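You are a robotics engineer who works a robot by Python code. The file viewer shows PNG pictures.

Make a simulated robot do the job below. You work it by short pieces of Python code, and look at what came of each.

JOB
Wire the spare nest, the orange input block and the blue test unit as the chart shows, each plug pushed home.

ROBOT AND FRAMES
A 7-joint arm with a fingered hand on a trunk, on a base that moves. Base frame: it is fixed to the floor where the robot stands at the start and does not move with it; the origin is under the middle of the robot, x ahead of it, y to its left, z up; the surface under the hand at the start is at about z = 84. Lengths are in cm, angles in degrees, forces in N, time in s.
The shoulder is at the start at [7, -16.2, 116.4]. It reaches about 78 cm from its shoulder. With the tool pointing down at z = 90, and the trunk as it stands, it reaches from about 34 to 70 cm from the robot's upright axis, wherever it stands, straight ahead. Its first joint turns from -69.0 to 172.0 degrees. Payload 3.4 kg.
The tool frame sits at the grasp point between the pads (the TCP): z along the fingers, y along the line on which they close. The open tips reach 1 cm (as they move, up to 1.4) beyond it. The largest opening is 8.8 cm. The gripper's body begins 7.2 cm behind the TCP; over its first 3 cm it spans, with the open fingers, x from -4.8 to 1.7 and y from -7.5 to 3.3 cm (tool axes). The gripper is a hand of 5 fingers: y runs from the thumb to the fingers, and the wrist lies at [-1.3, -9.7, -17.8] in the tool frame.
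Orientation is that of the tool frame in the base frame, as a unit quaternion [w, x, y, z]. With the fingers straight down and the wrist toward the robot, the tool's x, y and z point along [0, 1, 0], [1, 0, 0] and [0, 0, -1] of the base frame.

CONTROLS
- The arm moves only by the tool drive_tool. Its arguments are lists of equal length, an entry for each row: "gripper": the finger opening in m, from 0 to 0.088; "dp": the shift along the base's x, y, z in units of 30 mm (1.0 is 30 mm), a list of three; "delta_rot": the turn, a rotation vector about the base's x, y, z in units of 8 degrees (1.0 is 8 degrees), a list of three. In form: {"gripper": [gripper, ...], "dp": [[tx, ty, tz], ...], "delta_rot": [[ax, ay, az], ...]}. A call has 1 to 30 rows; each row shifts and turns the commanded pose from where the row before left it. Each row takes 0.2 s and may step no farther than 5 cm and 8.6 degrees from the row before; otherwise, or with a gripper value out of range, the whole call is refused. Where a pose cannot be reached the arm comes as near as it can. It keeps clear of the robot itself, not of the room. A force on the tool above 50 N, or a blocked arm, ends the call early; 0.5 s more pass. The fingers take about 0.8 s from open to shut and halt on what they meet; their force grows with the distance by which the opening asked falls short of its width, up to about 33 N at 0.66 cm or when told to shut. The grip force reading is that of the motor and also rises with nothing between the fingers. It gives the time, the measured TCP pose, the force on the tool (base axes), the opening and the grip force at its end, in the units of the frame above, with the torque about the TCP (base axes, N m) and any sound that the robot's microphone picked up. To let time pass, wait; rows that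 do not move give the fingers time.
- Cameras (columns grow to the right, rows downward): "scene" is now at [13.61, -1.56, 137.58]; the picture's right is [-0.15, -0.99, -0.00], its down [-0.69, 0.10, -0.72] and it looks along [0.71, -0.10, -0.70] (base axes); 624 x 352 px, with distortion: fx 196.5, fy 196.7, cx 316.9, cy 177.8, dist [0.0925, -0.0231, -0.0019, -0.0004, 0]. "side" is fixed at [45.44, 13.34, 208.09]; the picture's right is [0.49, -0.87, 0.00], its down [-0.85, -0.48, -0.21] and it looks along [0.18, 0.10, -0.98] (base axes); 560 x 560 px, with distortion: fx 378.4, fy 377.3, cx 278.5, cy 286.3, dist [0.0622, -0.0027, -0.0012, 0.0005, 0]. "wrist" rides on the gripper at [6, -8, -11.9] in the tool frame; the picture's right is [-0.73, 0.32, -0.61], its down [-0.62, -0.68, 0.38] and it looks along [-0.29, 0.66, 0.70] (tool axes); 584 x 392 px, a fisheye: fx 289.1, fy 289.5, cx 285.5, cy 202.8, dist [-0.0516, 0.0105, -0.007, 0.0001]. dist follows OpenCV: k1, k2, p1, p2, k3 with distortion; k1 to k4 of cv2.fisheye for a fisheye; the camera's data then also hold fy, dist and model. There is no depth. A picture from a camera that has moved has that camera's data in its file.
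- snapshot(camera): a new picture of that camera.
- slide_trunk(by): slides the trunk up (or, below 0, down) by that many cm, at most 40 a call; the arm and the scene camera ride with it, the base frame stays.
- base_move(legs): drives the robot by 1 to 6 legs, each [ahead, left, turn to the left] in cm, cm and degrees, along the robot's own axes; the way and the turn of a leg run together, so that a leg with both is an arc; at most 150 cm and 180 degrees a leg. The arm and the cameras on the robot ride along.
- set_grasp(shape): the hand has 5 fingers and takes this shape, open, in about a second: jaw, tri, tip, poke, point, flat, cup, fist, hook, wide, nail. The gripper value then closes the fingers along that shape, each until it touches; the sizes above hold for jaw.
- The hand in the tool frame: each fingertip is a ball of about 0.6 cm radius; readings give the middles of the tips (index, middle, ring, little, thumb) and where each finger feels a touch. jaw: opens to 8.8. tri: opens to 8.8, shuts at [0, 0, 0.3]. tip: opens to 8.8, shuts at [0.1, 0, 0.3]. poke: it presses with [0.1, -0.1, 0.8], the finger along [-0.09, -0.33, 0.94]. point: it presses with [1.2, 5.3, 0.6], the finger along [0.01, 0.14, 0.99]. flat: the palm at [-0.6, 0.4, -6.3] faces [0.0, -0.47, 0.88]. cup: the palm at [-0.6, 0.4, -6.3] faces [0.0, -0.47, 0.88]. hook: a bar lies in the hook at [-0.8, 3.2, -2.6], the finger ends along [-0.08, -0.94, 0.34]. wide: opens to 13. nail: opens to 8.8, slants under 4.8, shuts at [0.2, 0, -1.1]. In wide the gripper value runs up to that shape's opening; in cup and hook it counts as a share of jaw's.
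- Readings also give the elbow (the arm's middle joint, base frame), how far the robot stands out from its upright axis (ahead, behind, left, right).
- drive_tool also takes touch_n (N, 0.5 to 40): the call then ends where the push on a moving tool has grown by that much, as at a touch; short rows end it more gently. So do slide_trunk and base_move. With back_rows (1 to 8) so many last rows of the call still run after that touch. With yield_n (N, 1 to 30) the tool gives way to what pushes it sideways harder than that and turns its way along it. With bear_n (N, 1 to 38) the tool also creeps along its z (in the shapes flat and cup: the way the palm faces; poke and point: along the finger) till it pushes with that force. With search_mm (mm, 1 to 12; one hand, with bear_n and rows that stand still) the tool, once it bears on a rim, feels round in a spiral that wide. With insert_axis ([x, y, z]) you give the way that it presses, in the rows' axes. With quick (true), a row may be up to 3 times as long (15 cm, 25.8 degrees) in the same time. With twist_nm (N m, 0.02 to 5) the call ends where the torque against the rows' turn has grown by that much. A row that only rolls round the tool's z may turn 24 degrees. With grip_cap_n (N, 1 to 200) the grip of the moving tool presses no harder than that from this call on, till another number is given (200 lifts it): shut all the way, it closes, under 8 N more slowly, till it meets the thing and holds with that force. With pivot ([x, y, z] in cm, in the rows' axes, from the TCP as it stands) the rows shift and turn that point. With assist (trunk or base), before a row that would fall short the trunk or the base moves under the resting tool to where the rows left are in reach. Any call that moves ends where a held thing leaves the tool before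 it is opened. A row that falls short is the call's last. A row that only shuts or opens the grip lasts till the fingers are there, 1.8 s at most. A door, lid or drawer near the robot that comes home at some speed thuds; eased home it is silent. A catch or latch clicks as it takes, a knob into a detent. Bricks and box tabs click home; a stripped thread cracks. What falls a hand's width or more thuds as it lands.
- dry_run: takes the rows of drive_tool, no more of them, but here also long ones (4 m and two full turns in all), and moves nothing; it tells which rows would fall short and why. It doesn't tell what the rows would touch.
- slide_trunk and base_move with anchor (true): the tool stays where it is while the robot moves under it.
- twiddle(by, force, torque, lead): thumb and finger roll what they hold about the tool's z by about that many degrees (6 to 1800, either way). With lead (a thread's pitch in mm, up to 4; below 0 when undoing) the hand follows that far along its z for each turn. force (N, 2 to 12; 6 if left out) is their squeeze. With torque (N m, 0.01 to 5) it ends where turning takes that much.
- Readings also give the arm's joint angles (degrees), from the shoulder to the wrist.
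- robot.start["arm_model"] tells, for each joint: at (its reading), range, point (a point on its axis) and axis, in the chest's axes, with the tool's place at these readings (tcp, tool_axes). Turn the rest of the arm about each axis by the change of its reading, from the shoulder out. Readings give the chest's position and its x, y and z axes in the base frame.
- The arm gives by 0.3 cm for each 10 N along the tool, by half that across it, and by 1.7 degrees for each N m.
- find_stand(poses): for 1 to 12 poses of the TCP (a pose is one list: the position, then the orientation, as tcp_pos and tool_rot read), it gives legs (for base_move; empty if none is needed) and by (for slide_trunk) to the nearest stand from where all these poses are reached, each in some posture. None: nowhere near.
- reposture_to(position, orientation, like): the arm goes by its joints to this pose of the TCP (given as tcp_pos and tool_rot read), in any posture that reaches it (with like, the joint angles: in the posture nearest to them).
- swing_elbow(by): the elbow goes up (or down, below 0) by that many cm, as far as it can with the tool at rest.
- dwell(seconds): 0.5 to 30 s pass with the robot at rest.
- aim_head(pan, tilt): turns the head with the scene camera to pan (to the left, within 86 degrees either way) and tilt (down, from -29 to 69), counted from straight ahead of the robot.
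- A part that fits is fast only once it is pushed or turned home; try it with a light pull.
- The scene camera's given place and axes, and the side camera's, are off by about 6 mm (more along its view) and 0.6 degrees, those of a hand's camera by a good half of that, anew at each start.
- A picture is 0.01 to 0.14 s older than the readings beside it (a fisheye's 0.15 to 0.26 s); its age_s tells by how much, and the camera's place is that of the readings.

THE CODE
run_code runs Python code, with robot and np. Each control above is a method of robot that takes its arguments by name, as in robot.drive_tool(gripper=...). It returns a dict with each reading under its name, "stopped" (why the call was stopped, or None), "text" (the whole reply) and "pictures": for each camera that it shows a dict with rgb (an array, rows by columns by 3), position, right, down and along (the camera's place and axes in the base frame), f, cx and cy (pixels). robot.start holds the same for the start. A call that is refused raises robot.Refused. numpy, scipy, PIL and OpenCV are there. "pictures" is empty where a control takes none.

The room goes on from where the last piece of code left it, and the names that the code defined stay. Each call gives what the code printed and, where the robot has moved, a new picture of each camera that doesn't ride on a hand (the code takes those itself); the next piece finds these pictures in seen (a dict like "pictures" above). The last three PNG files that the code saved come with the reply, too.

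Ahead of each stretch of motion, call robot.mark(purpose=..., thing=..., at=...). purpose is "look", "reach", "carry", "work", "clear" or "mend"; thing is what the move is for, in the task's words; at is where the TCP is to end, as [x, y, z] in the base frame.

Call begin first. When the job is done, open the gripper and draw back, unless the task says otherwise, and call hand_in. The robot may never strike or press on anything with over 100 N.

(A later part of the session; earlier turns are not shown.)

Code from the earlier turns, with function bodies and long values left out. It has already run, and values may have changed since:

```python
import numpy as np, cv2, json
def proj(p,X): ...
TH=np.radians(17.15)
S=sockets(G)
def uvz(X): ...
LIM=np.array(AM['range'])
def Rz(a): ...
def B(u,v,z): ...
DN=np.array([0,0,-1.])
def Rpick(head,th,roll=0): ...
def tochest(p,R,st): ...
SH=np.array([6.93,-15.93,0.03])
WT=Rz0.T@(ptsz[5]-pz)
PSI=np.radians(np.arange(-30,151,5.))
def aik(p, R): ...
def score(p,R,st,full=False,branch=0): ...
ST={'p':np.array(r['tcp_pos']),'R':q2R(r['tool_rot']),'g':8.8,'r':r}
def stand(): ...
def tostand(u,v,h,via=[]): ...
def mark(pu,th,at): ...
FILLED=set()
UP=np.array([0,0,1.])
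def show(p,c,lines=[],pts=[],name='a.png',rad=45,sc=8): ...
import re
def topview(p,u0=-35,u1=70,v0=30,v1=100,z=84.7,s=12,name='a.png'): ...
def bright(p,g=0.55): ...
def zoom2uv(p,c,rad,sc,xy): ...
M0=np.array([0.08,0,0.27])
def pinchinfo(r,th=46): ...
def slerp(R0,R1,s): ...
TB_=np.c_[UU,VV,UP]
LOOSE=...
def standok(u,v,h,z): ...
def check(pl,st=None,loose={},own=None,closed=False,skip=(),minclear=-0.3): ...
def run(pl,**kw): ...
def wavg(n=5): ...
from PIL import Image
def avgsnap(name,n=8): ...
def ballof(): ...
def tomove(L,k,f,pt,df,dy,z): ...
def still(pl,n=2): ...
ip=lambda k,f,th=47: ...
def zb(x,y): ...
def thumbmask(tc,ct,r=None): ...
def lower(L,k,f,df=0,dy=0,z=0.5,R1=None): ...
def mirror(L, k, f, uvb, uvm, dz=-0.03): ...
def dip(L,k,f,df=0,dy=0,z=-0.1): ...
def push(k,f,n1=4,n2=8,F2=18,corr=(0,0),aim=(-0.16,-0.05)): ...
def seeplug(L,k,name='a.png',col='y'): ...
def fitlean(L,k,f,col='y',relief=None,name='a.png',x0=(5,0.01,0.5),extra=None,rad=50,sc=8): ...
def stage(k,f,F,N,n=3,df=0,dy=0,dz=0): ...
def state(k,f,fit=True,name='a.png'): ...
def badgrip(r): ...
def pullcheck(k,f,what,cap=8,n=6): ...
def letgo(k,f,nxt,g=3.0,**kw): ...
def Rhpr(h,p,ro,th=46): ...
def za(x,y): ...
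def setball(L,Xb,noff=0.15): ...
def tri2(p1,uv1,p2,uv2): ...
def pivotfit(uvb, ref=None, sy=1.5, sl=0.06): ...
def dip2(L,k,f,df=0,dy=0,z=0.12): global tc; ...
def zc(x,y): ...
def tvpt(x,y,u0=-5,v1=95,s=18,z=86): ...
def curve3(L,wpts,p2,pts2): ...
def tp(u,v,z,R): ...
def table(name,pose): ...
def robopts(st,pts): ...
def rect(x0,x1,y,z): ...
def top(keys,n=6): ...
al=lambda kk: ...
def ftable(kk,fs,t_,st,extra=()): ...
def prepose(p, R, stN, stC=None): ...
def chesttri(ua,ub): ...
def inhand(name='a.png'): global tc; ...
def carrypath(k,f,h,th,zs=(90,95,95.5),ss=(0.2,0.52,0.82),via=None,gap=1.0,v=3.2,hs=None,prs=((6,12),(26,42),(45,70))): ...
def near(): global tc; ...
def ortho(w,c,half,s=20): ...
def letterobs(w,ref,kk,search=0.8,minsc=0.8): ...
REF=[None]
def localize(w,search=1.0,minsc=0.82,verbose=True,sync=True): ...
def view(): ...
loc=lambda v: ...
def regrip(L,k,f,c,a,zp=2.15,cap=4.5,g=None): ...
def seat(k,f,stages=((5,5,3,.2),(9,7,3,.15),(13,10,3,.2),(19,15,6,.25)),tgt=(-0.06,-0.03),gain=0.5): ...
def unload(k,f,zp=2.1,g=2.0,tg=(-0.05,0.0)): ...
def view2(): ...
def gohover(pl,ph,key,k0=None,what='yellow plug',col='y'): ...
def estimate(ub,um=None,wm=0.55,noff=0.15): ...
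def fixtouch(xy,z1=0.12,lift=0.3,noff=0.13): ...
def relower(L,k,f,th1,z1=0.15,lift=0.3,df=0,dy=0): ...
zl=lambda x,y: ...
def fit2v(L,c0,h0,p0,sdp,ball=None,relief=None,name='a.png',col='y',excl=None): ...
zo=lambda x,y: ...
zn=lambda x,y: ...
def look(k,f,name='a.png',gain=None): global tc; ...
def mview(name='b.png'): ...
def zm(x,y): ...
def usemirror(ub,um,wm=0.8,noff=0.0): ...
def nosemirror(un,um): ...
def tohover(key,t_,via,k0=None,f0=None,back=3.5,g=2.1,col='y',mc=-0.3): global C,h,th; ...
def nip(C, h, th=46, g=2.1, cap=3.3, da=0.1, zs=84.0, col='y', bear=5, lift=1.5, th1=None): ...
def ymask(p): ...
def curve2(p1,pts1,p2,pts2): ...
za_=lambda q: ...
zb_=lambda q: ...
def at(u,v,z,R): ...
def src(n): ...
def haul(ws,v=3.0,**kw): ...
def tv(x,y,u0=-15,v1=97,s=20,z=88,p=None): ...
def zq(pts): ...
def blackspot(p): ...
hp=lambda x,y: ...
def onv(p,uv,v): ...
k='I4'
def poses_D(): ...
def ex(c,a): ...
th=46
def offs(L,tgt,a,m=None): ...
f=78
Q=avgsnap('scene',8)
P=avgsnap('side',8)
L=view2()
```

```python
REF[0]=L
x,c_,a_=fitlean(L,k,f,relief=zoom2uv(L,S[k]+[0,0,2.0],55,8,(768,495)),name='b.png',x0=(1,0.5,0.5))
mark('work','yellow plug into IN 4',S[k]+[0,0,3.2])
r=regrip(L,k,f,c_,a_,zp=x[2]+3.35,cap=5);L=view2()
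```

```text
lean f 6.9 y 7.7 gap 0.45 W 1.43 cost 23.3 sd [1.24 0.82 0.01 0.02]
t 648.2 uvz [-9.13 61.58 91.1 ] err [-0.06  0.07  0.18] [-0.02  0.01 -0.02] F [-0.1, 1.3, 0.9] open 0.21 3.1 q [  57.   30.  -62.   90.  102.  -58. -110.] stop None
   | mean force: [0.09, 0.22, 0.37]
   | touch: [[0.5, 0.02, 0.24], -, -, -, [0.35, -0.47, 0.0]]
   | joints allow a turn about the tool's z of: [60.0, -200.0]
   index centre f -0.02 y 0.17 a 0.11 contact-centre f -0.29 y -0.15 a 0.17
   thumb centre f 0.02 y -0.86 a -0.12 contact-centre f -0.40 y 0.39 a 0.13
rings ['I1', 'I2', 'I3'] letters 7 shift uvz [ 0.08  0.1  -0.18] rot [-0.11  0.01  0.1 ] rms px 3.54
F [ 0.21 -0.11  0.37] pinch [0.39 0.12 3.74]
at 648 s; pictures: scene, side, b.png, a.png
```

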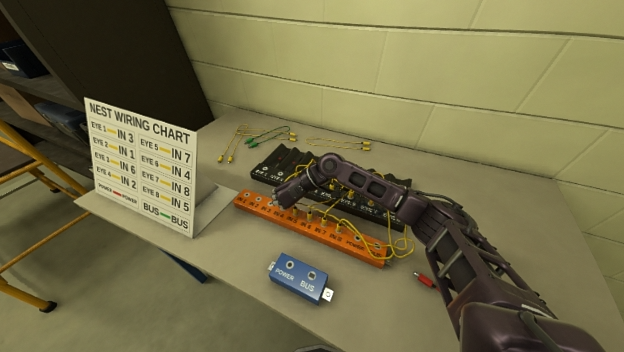

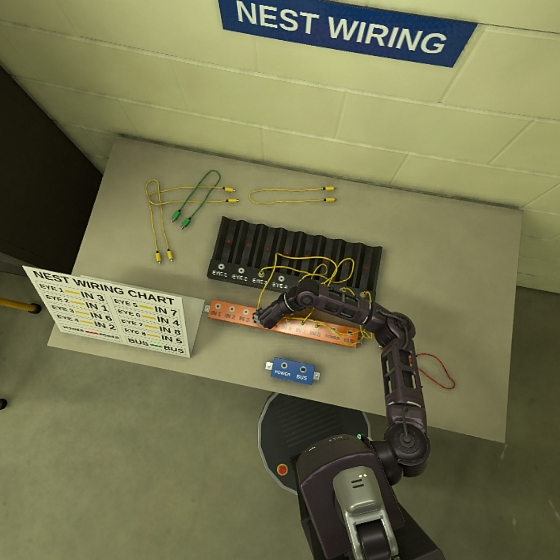

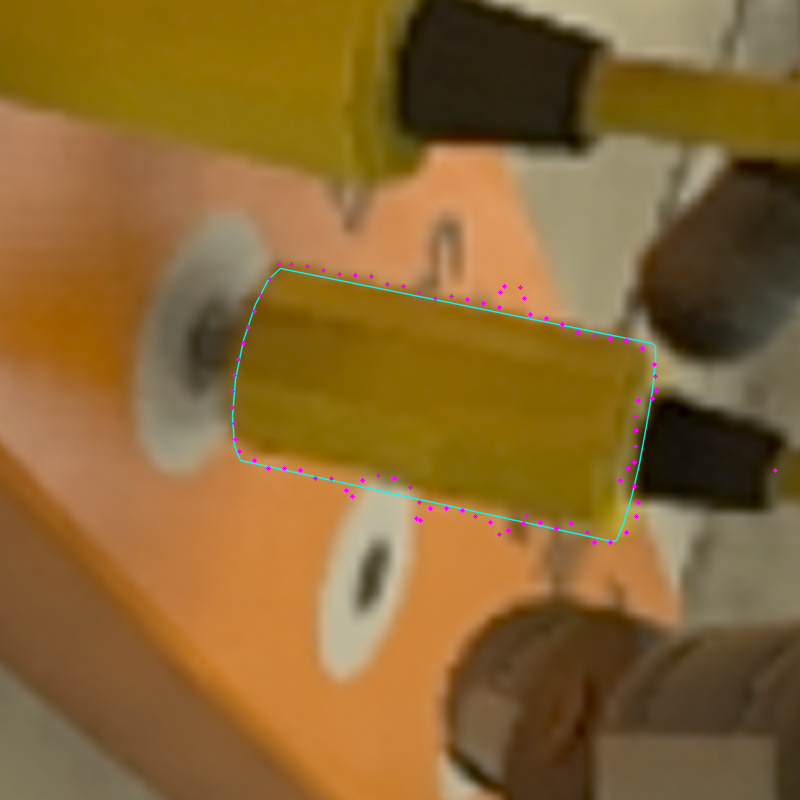

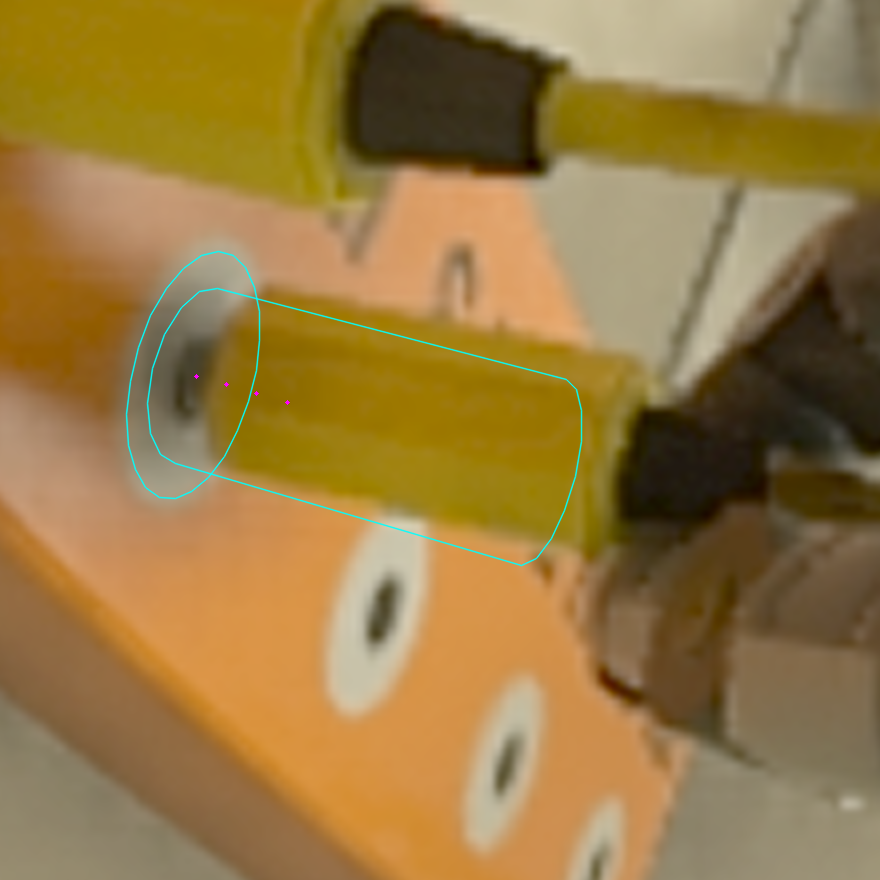

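```python
REF[0]=None;L=localize(wavg(3));R=ST['R'];p0=ST['p'].copy()
p1=tomove(L,k,f,np.array([0.08,-0.2,0.27]),-0.08,0.1,3.8)
mark('mend','yellow plug in IN 4',p1)
r=run([(p0,R,1.3),(p1,R,1.3),(p1,R,1.3)]+[(p1,R,0)]*3,grip_cap_n=5);pinchinfo(r,th);L=view2()
```

```text
rings ['I1', 'I2', 'I3'] letters 0 shift uvz [ 0.05  0.06 -0.22] rot [-0.02 -0.01 -0.05] rms px 0.06
t 650.6 uvz [-8.56 61.82 91.26] err [0.   0.06 0.25] [-0.02  0.02  0.02] F [-0.5, 0.6, 1.7] open 0.01 3.2 q [  57.   31.  -61.   91.  102.  -58. -110.] stop None
   | mean force: [0.04, 0.12, 0.76]
   | touch: [[0.26, -0.03, 0.18], -, -, -, [0.15, -0.62, 0.11]]
   | joints allow a turn about the tool's z of: [60.0, -200.0]
   index centre f -0.08 y 0.26 a 0.19 contact-centre f -0.11 y -0.29 a -0.12
   thumb centre f 0.20 y -1.01 a -0.06 contact-centre f -0.36 y 0.39 a -0.00
rings ['I1', 'I2', 'I3'] letters 0 shift uvz [ 0.08 -0.03 -0.14] rot [-0.03 -0.01 -0.07] rms px 0.15
F [ 0.12 -0.05  0.76] pinch [-0.13 -0.05  3.81]
at 651 s; pictures: scene, side, a.png
```

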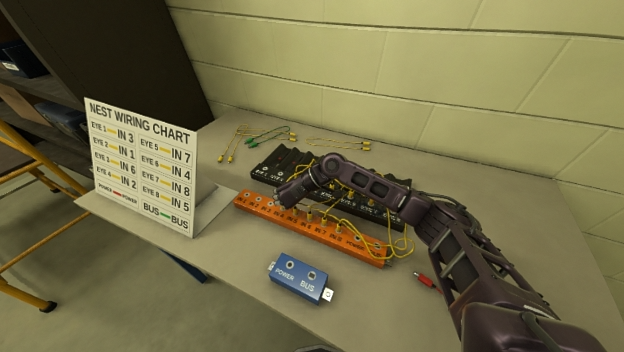

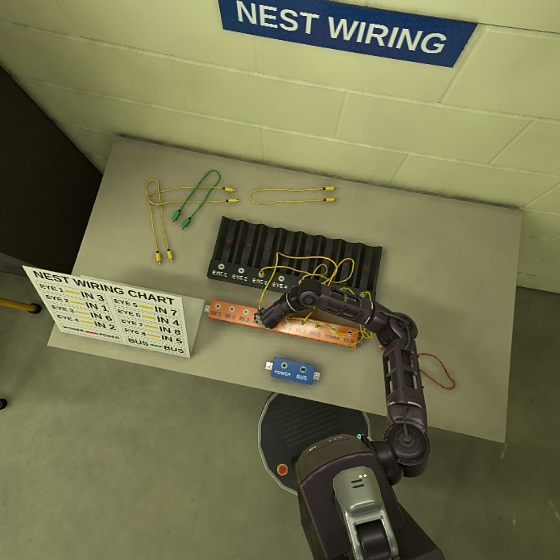

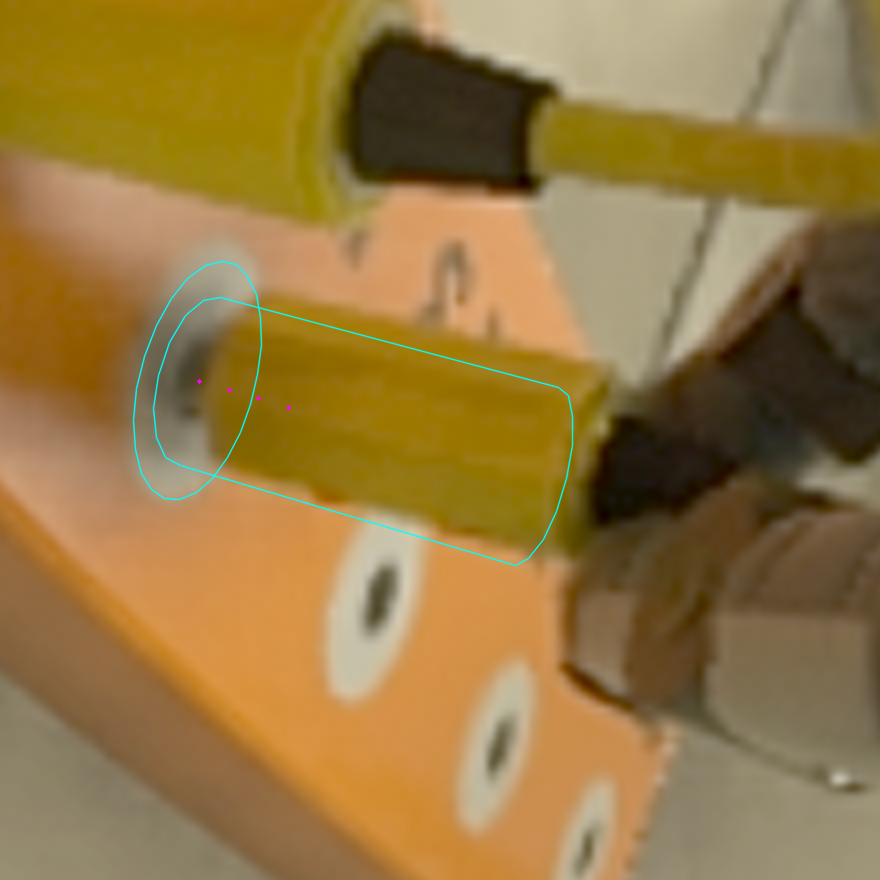

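```python
mark('work','yellow plug into IN 4',S[k]+[0,0,3.2])
r=stage(k,f,10,6,n=3,df=-0.03,dy=-0.1,dz=0.3);L=view2()
```

```text
t 651.7 uvz [-8.33 61.75 91.15] err [-0.08 -0.05  0.36] [0.34 0.23 0.11] F [-0.1, 0.5, 8.5] open 0.01 5.9 q [  56.   31.  -61.   91.  102.  -58. -111.] stop None
   | mean force: [-0.82, 0.79, 7.89]
   | touch: [[0.33, 0.14, 0.46], -, -, -, [0.08, -0.4, -0.17]]
   | joints allow a turn about the tool's z of: [60.0, -200.0]
   index centre f 0.06 y 0.43 a 0.08 contact-centre f -0.10 y -0.29 a 0.24
   thumb centre f 0.22 y -0.63 a -0.20 contact-centre f -0.54 y 0.23 a -0.10
rings ['I1', 'I2', 'I3'] letters 0 shift uvz [ 0.05 -0.05 -0.18] rot [-0.04 -0.01  0.01] rms px 0.06
F [0.86 0.75 7.89] pinch [-0.1   0.16  3.77]
at 652 s; pictures: scene, side, a.png
```

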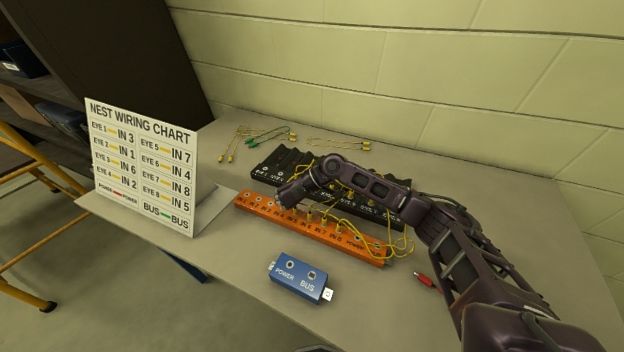

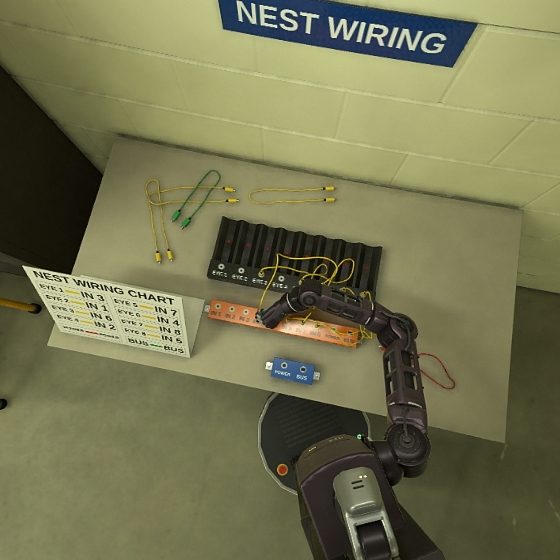

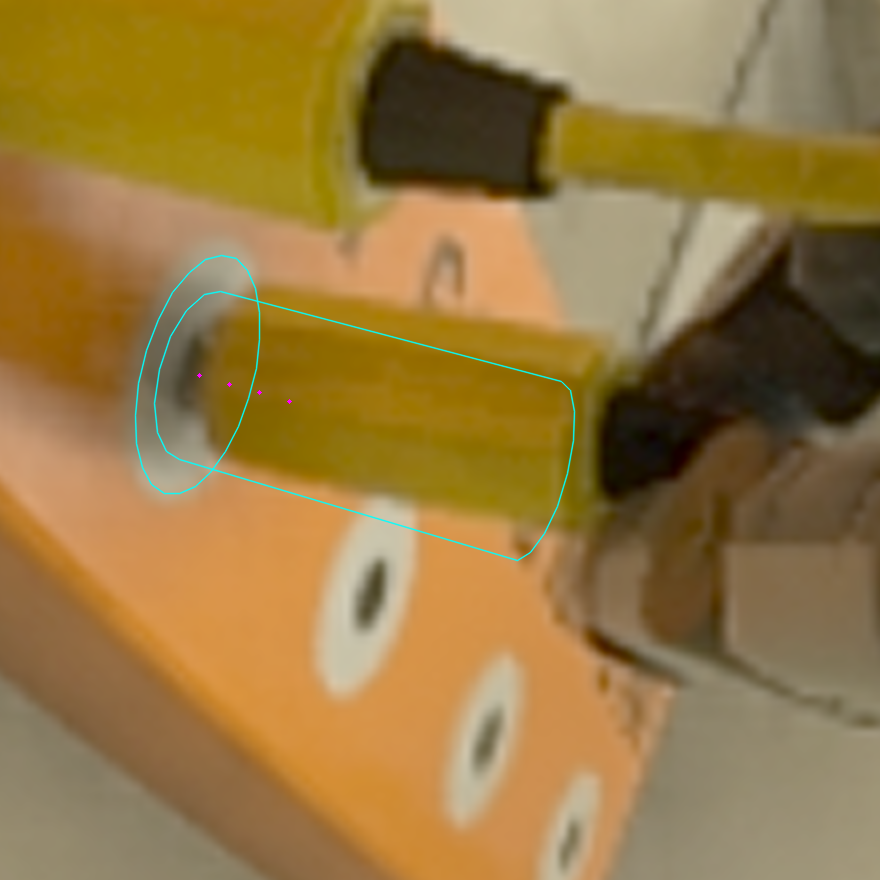

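```python
r=stage(k,f,11,6,n=3,df=0.38,dy=-0.25,dz=0.03);L=view2();print(re.findall(r'.*(?:snap|click|sound).*',r['text']))
```

```text
t 652.5 uvz [-8.63 61.86 91.02] err [-0.25 -0.1   0.13] [0.05 0.08 0.01] F [-2.6, -0.6, 9.5] open 0.01 5.7 q [  56.   31.  -61.   90.  102.  -58. -111.] stop None
   | mean force: [-1.61, 0.49, 10.72]
   | touch: [[0.25, 0.24, 0.34], -, -, -, [0.01, -0.34, -0.24]]
   | joints allow a turn about the tool's z of: [60.0, -200.0]
   index centre f 0.06 y 0.43 a 0.08 contact-centre f -0.13 y -0.19 a 0.09
   thumb centre f 0.22 y -0.63 a -0.20 contact-centre f -0.54 y 0.29 a -0.20
rings ['I1', 'I2', 'I3'] letters 0 shift uvz [ 0.04  0.06 -0.14] rot [-0.04 -0.02 -0.07] rms px 0.10
F [ 0.63  1.56 10.72] pinch [0.18 0.05 3.72]
[]
at 653 s; pictures: scene, side, a.png
```

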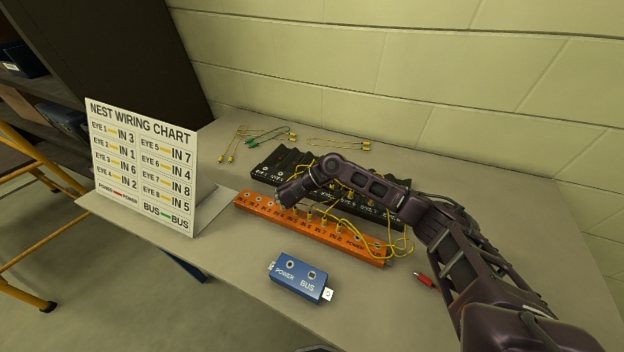

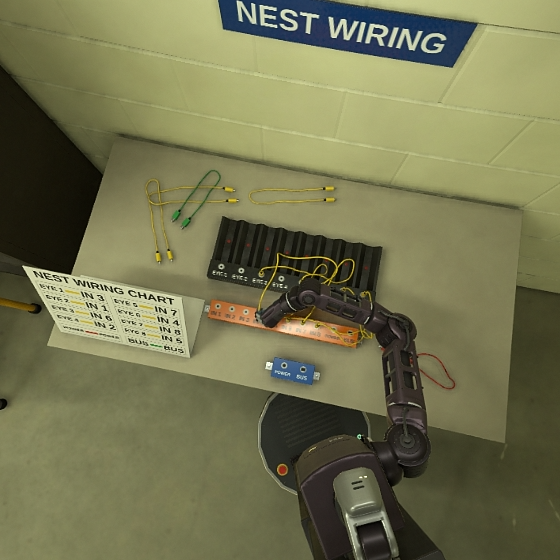

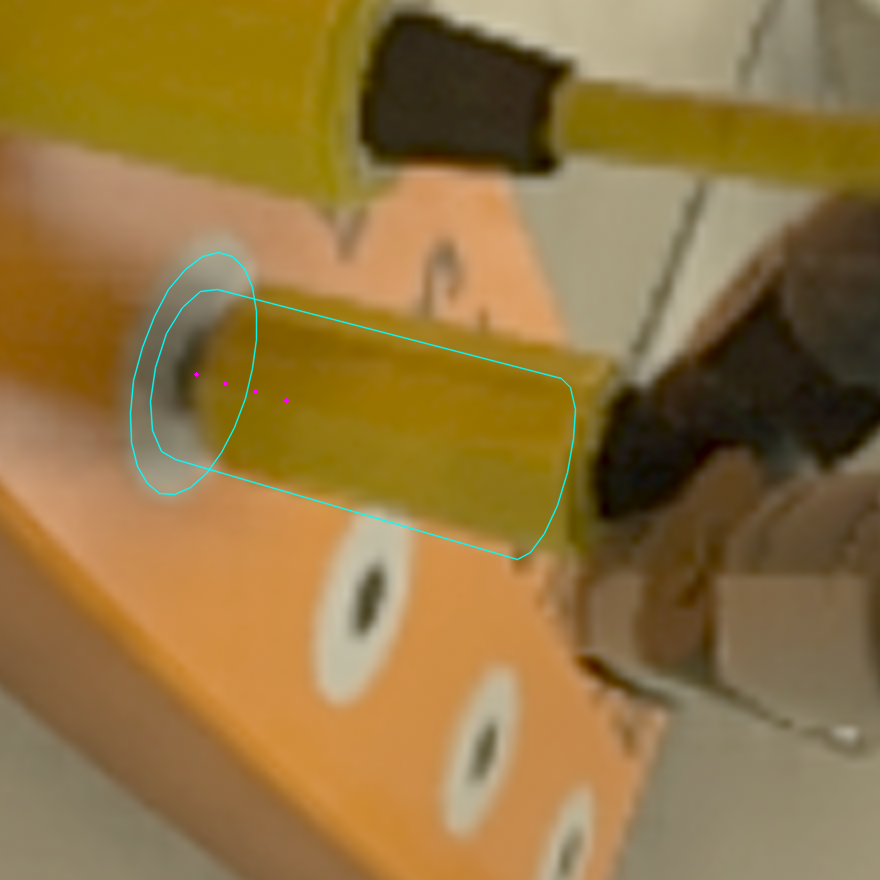

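```python
r=stage(k,f,19,8,n=5,df=0.1,dy=-0.2,dz=0.25);L=view2();print(re.findall(r'.*(?:snap|click|sound).*',r['text']))
```

```text
t 653.8 uvz [-8.93 62.11 90.46] err [-0.16  0.25 -0.15] [ 0.43  0.12 -0.18] F [-3.2, 3.1, 17.4] open 0.01 7.9 q [  56.   30.  -61.   88.  102.  -58. -113.] stop None
   | mean force: [-2.54, 2.2, 13.91]
   | touch: [[0.27, 0.33, 0.24], -, -, -, [0.15, -0.13, -0.42]]
   | joints allow a turn about the tool's z of: [60.0, -200.0]
   | heard: snap
   index centre f 0.04 y 0.52 a 0.14 contact-centre f -0.20 y -0.19 a -0.02
   thumb centre f 0.18 y -0.37 a -0.29 contact-centre f -0.72 y 0.24 a -0.14
rings ['I1', 'I2', 'I3'] letters 0 shift uvz [ 0.04  0.05 -0.2 ] rot [-0.05 -0.02 -0.08] rms px 0.12
F [ 2.42  2.33 13.91] pinch [0.48 0.05 3.18]
['heard: snap']
at 654 s; pictures: scene, side, a.png
```

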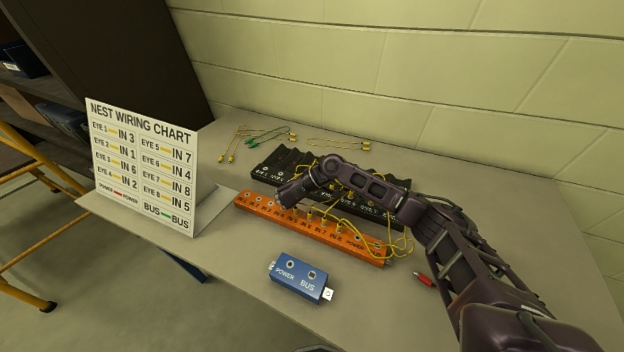

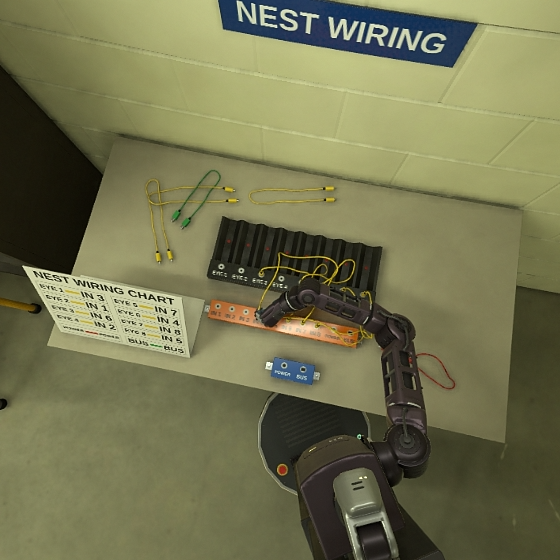

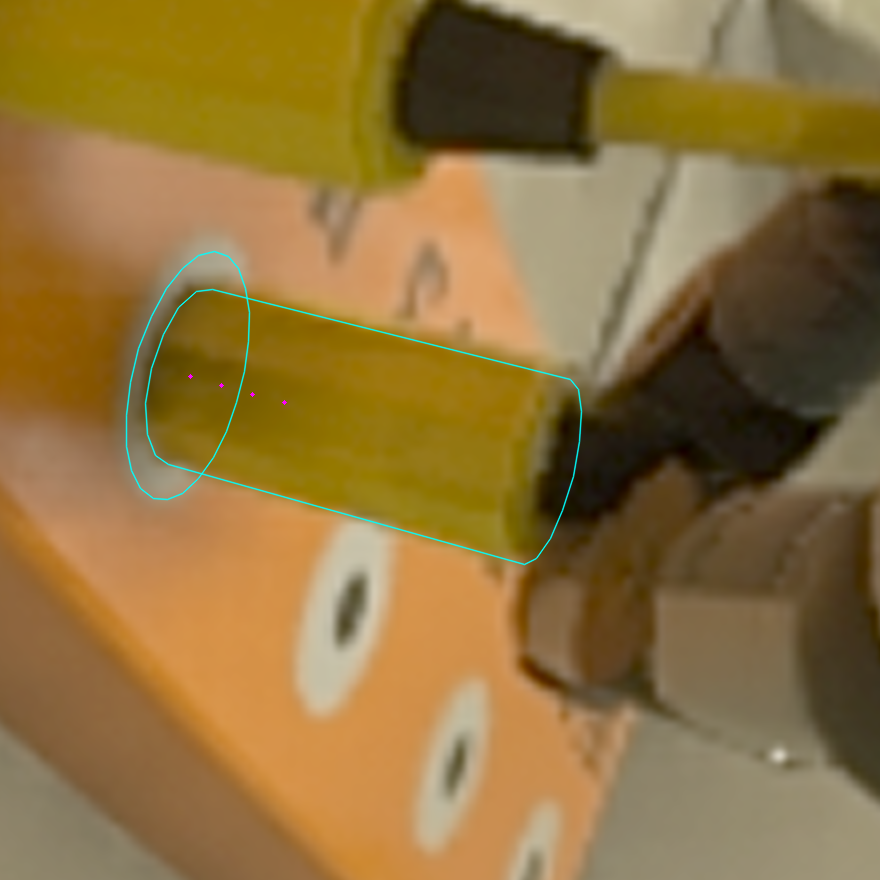

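```python
mark('work','light pull on the plug in IN 4',S[k]+[0,0,2.1])
r=unload(k,f,zp=2.2,g=2.0);L=localize(wavg(2))
r=regrip(L,k,f,S[k]+[0,0,1.35],DN,zp=2.1,cap=7)
L=pullcheck(k,f,'IN 4',cap=8,n=5);L=view2()
```

```text
t 656.0 uvz [-8.54 62.07 89.27] err [ 0.11  0.01 -0.72] [-0.84 -0.27  0.18] F [-0.9, 0.1, -0.2] open 2.39 0.0 q [  55.   30.  -61.   88.  102.  -58. -114.] stop None
   | mean force: [-0.34, 0.26, 0.11]
   | joints allow a turn about the tool's z of: [60.0, -200.0]
no rings
t 658.5 uvz [-8.54 62.08 89.25] err [ 0.26  0.02 -0.72] [-0.84 -0.27  0.18] F [-0.5, 0.7, 0.4] open 0.77 4.1 q [  55.   30.  -61.   88.  102.  -58. -113.] stop None
   | mean force: [0.03, 0.28, 0.28]
   | touch: [[0.17, 0.66, 0.32], -, -, -, [0.04, -0.64, 0.13]]
   | joints allow a turn about the tool's z of: [60.0, -200.0]
   index centre f 0.12 y 0.94 a 0.15 contact-centre f -0.15 y -0.28 a -0.05
   thumb centre f 0.09 y -1.14 a -0.08 contact-centre f -0.16 y 0.50 a -0.05
t 659.8 uvz [-8.61 62.1  89.49] err [ 0.26  0.09 -0.48] [-0.84 -0.27  0.18] F [0.2, 1.0, -3.2] open 0.68 7.5 q [  55.   30.  -61.   88.  102.  -58. -113.] stop None
   | mean force: [0.2, 0.86, -2.62]
   | touch: [[0.26, 0.77, 0.21], -, -, -, [0.2, -0.57, 0.14]]
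   | joints allow a turn about the tool's z of: [60.0, -200.0]
   index centre f 0.12 y 0.94 a 0.15 contact-centre f -0.29 y -0.17 a -0.06
   thumb centre f 0.04 y -0.99 a 0.07 contact-centre f -0.22 y 0.42 a -0.07
pull F [0.2, 1.0, -3.2] pinch [ 0.19 -0.04  1.98]
rings ['I1'] letters 0 shift uvz [ 0.01  0.07 -0.16] rot [-0.04 -0.01 -0.02] rms px 0.05
F [ 0.84 -0.28 -2.62] pinch [ 0.19 -0.04  1.98]
at 660 s; pictures: scene, side, a.png
```

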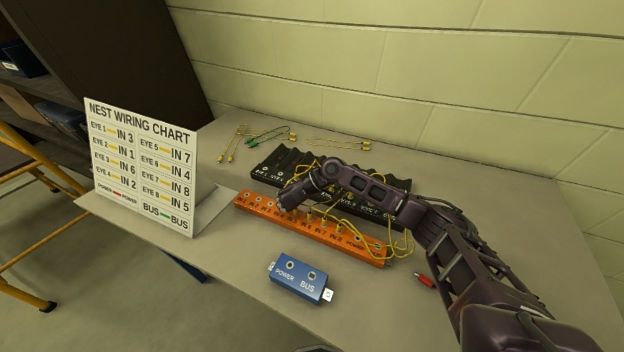

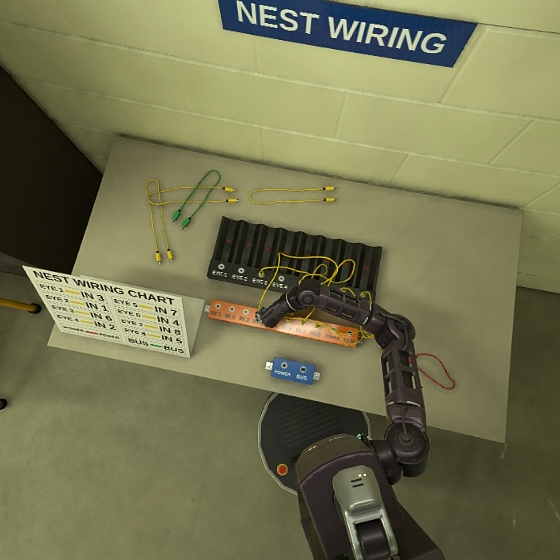

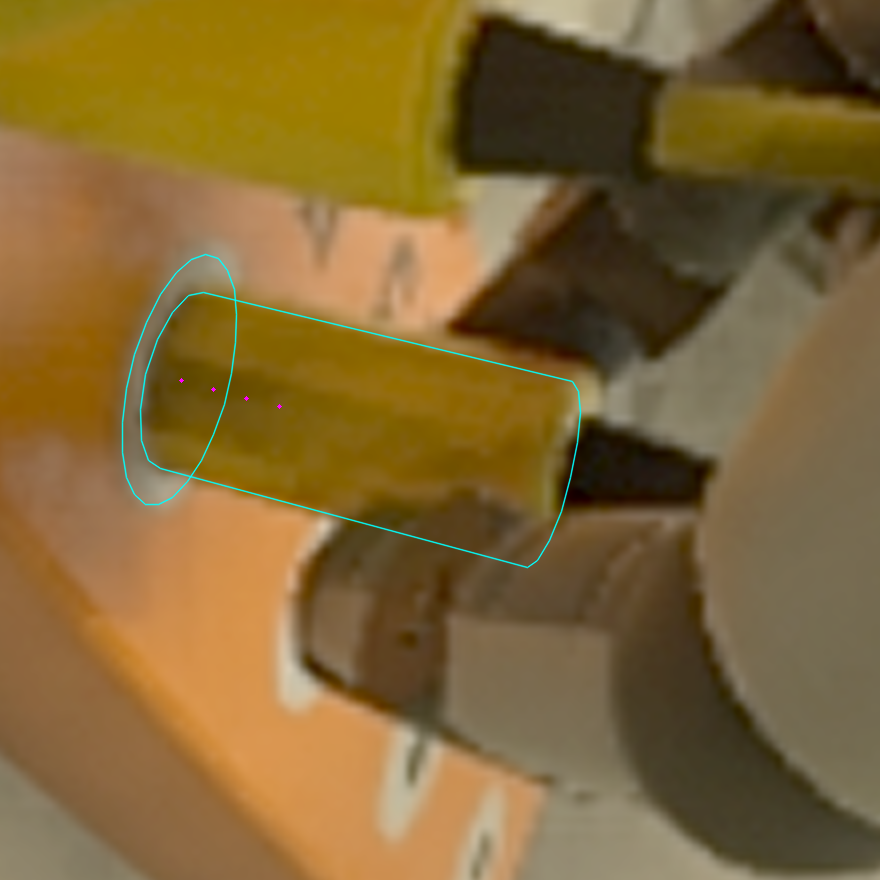

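```python
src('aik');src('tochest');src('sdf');print(SH,WT,LIM,len(PSI),np.degrees(PSI[[0,-1]]))
print(uvz(np.array([68.62,-10.9,100.53])),FILLED)
P=avgsnap('side',8);topview(P,u0=-65,u1=15,v0=62,v1=116,z=84.4,s=13,name='b.png')
```

```text
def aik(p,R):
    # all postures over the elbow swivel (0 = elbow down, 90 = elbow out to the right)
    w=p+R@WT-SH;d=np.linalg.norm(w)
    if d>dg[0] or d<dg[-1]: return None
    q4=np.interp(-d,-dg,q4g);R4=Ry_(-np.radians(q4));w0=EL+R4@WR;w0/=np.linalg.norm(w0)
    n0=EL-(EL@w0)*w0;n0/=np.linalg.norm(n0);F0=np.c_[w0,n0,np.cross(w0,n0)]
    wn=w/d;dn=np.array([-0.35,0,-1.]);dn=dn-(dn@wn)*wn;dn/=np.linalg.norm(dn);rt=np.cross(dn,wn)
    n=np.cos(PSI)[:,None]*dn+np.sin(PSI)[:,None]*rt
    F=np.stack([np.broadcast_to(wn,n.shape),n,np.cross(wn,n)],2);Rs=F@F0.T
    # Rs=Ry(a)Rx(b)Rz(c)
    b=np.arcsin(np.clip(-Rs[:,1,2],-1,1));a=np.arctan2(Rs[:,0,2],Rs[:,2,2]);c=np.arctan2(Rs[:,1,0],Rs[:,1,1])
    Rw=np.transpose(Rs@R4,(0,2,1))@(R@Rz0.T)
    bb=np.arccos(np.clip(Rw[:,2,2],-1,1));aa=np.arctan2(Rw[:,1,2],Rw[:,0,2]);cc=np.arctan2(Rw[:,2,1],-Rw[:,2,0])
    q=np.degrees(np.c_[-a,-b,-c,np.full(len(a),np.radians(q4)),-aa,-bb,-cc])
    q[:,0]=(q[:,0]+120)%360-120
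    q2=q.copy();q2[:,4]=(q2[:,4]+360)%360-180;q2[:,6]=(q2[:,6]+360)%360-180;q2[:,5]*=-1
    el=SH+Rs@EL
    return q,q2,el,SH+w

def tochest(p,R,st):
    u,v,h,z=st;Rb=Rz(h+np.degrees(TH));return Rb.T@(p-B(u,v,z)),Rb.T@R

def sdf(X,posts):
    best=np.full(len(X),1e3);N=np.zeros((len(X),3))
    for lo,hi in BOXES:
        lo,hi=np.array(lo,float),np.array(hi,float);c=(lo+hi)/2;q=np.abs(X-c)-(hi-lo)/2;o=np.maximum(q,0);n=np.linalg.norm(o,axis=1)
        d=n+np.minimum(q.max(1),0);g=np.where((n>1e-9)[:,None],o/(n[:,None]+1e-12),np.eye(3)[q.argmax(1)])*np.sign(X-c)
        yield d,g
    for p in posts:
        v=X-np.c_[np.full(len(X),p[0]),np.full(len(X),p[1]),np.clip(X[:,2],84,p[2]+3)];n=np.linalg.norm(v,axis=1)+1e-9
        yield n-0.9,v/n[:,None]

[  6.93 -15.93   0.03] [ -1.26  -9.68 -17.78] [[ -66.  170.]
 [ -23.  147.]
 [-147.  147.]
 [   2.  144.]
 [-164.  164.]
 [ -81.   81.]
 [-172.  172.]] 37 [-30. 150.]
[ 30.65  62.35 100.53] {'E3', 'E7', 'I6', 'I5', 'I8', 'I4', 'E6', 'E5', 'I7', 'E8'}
at 660 s; pictures: b.png
```

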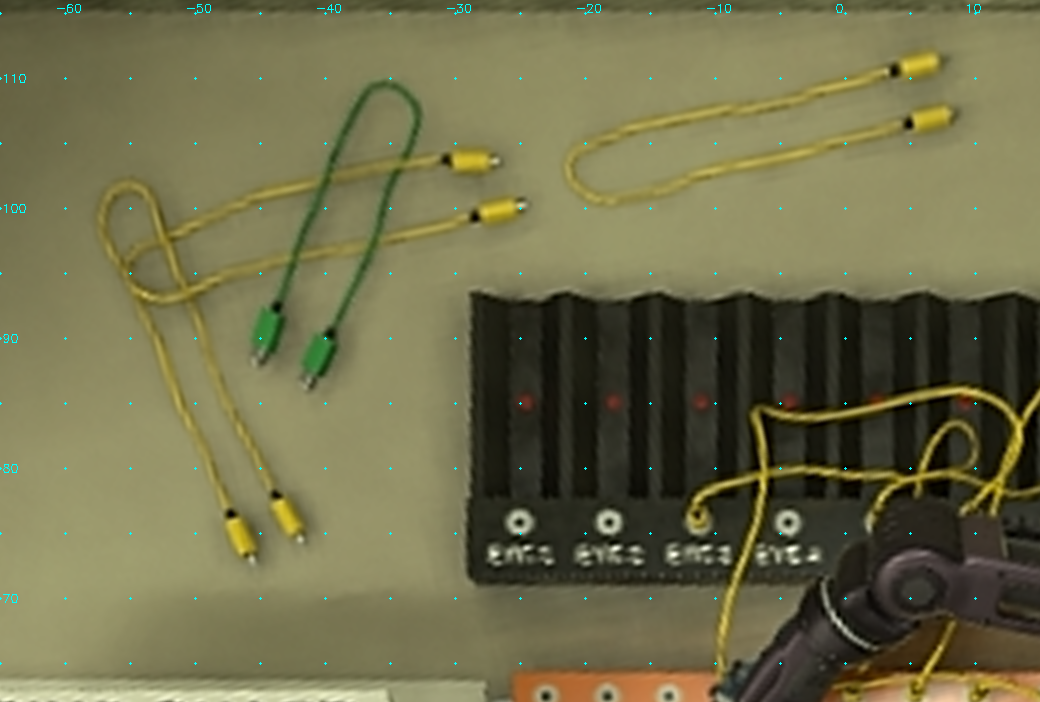

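```python
def chartdist(X):
    X=np.atleast_2d(X);v0=44.5+np.clip(X[:,2]-84,0,26)*0.56;v1=63.6-np.clip(X[:,2]-86,0,24)*0.12
    du=np.maximum(X[:,0]+27.8,0);dv=np.maximum(np.maximum(v0-X[:,1],X[:,1]-v1),0)*0.87;dz=np.maximum(X[:,2]-110,0)
    return np.sqrt(du**2+dv**2+dz**2)
def armclear(p,R,st,psi=None):
    pc,Rc_=tochest(p,R,st);o=aik(pc,Rc_)
    if o is None: return -9
    s,q,ps_=score(p,R,st,full=True);i=np.abs(np.degrees(PSI)-(ps_ if psi is None else psi)).argmin();Rb=Rz(st[2]+np.degrees(TH));o0=B(st[0],st[1],st[3])
    pts=[o0+Rb@x for x in (SH,o[2][i],o[3])];t=np.linspace(0,1,12)[:,None]
    X=np.r_[pts[0]*(1-t)+pts[1]*t,pts[1]*(1-t)+pts[2]*t]@TB_
    return round(float(chartdist(X).min()-6),1)
def scan(ps,us,vs,hs,zs=(116,),n=12,mc=2):
    res=[]
    for u in us:
      for v in vs:
        for hh in hs:
          for zz in zs:
            st=(u,v,hh,zz)
            if standok(*st):
                sc=[round(float(score(p,R,st))) for p,R in ps]
                if min(sc)>-5:
                    cl=min(armclear(p,R,st) for p,R in ps)
                    if cl>mc: res.append((min(sc),st,cl,sc))
    for q in sorted(res,reverse=True)[:n]: print(q)
def pkpose(key,t_,back=0):
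    u,v,hh=LOOSE[key];R=Rpick(hh,t_);return B(u,v,84.65)-R@M0-R@np.array([0,0,back]),R
for key in ('G2','G1'):
  for t_ in (50,60):
    print(key,t_);scan([pkpose(key,t_),pkpose(key,t_,4)],range(-30,-5,4),(28,31,34,37),(30,45,60,75),(110,116),n=5)
```

```text
G2 50
(16, (-22, 34, 30, 110), 10.7, [22, 16])
(16, (-26, 34, 30, 116), 7.7, [20, 16])
(15, (-26, 34, 30, 110), 7.6, [21, 15])
(14, (-18, 34, 30, 110), 13.1, [21, 14])
(13, (-22, 34, 30, 116), 10.1, [20, 13])
G2 60
(23, (-18, 34, 30, 116), 13.6, [24, 23])
(23, (-18, 34, 30, 110), 14.1, [23, 23])
(23, (-22, 34, 30, 116), 11.2, [24, 23])
(23, (-22, 34, 30, 110), 11.3, [23, 23])
(23, (-26, 34, 30, 116), 8.4, [24, 23])
G1 50
G1 60
(15, (-26, 34, 30, 110), 5.9, [21, 15])
(11, (-26, 34, 30, 116), 5.4, [16, 11])
(9, (-22, 34, 30, 110), 7.8, [16, 9])
(-2, (-22, 34, 30, 116), 5.9, [6, -2])
at 660 s; pictures: none, as the robot has not moved
```

```python
stN=(-20,34,30,116);th=56
pG,RG=pkpose('G2',56);pN,RN=prepose(pG+UP*19+B(1,0,0),RG,stN);print(uvz(pN))
R0=ST['R'];R1=slerp(R0,RN,0.15)
pl=letgo(k,f,[(tp(-4.5,63,98,R1),R1,3.0),(pN,RN,3.0)],g=3.0);pl=still(pl,1)
print([round(float(score(p,R,stand()))) for p,R,_ in pl]);check(pl,skip=(k,))
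mark('clear','plug in socket IN 4',pN);r=run(pl)
mark('reach','green BUS lead',pG+UP*19);r=tostand(*stN[:3])
P=avgsnap('side',4);topview(P,u0=-65,u1=35,v0=25,v1=116,z=86,s=10,name='b.png')
L=localize(wavg(4));Image.fromarray(bright(L,0.8)['rgb']).resize((1168,784),Image.BICUBIC).save('a.png')
```

```text
[  0.03  74.68 103.6 ]
[24, 24, 24, 24, 24, 24, 24, 24, 24, 24, 24, 24, 24, 24, 24, 24, 23, 23, 23, 23, 22, 22, 22, 22]
n 24 min score 21.8 clear (1.3, 'itip/0') at row 0
t 664.8 uvz [  0.05  74.5  103.81] err [-0.17 -0.07  0.21] [ 0.34 -0.04 -0.22] F [0.5, -0.2, 0.5] open 2.84 0.0 q [ 79.  40. -66.  70. 112. -70.  -2.] stop None
   | joints allow a turn about the tool's z of: [100.0, -30.0]
t 668.0 uvz [-37.91  88.74 103.83] err [0. 0. 0.] [0. 0. 0.] F [0.1, 0.0, 0.5] open 2.84 0.0 q [ 79.  40. -66.  70. 112. -70.  -2.] stop None
stand [-18.6  33.7  29.8 116.1]
no rings
at 668 s; pictures: scene, side, b.png, a.png
```

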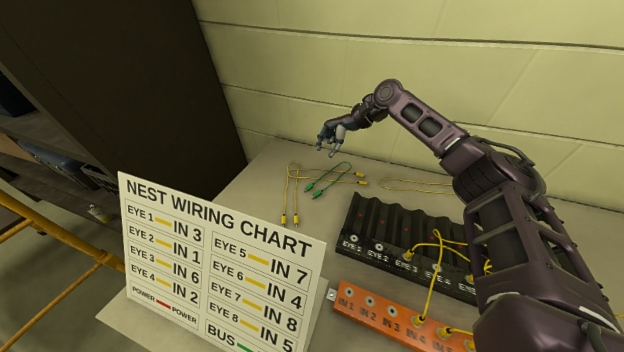

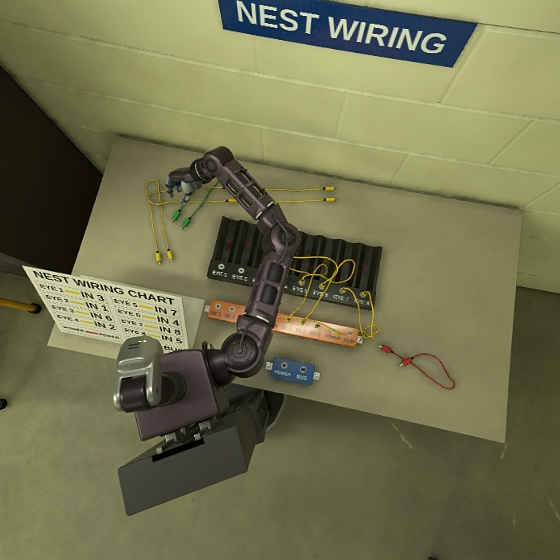

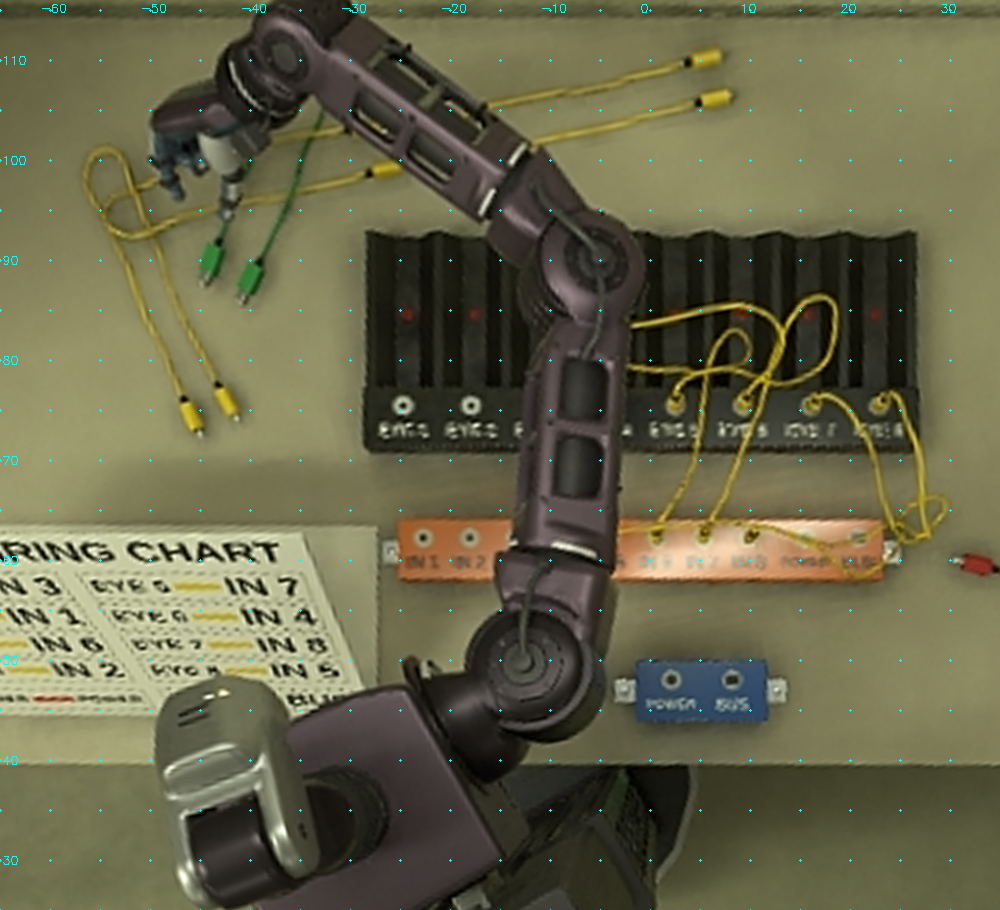

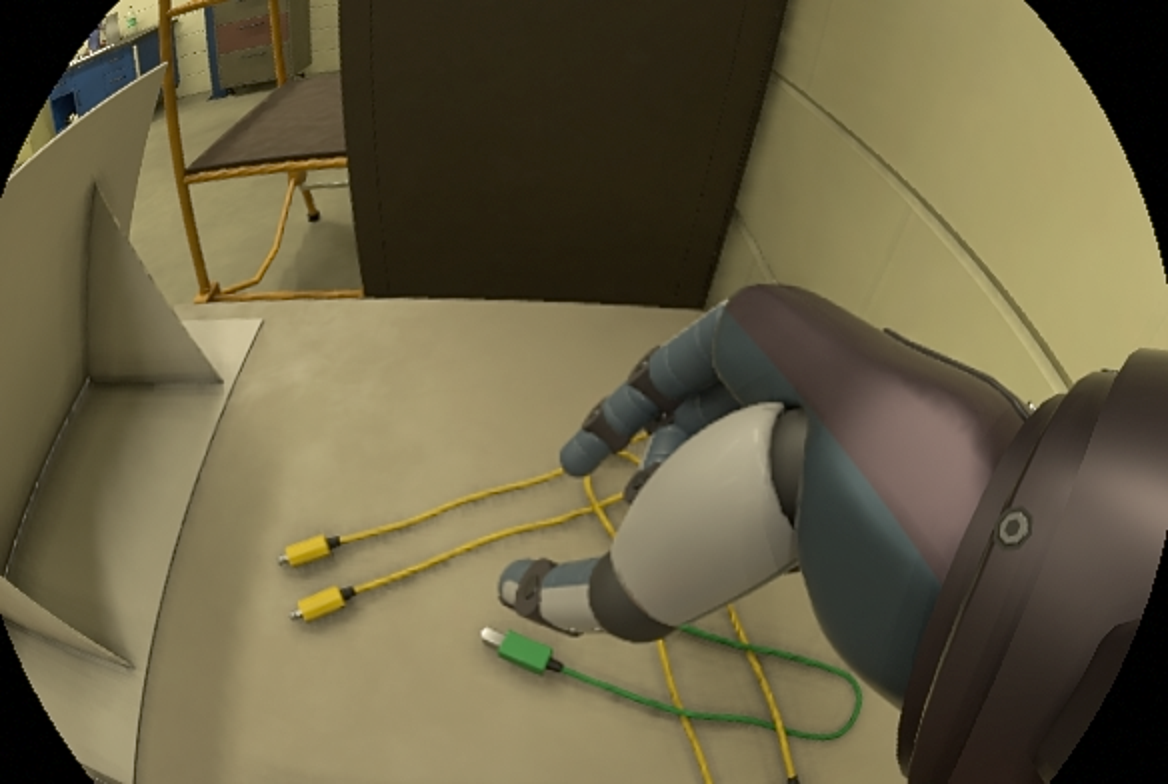

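```python
L=localize(wavg(10))
Image.fromarray(bright(L,0.9)['rgb']).crop((310,295,440,392)).resize((1170,873),Image.BICUBIC).save('a.png')
Image.fromarray(bright(L,0.9)['rgb']).crop((230,205,340,345)).resize((880,1120),Image.BICUBIC).save('b.png')
Q=avgsnap('scene',10);show(Q,B(-46,96,84.2),name='c.png',rad=40,sc=12);
```

```text
no rings
at 668 s; pictures: a.png, b.png, c.png
```

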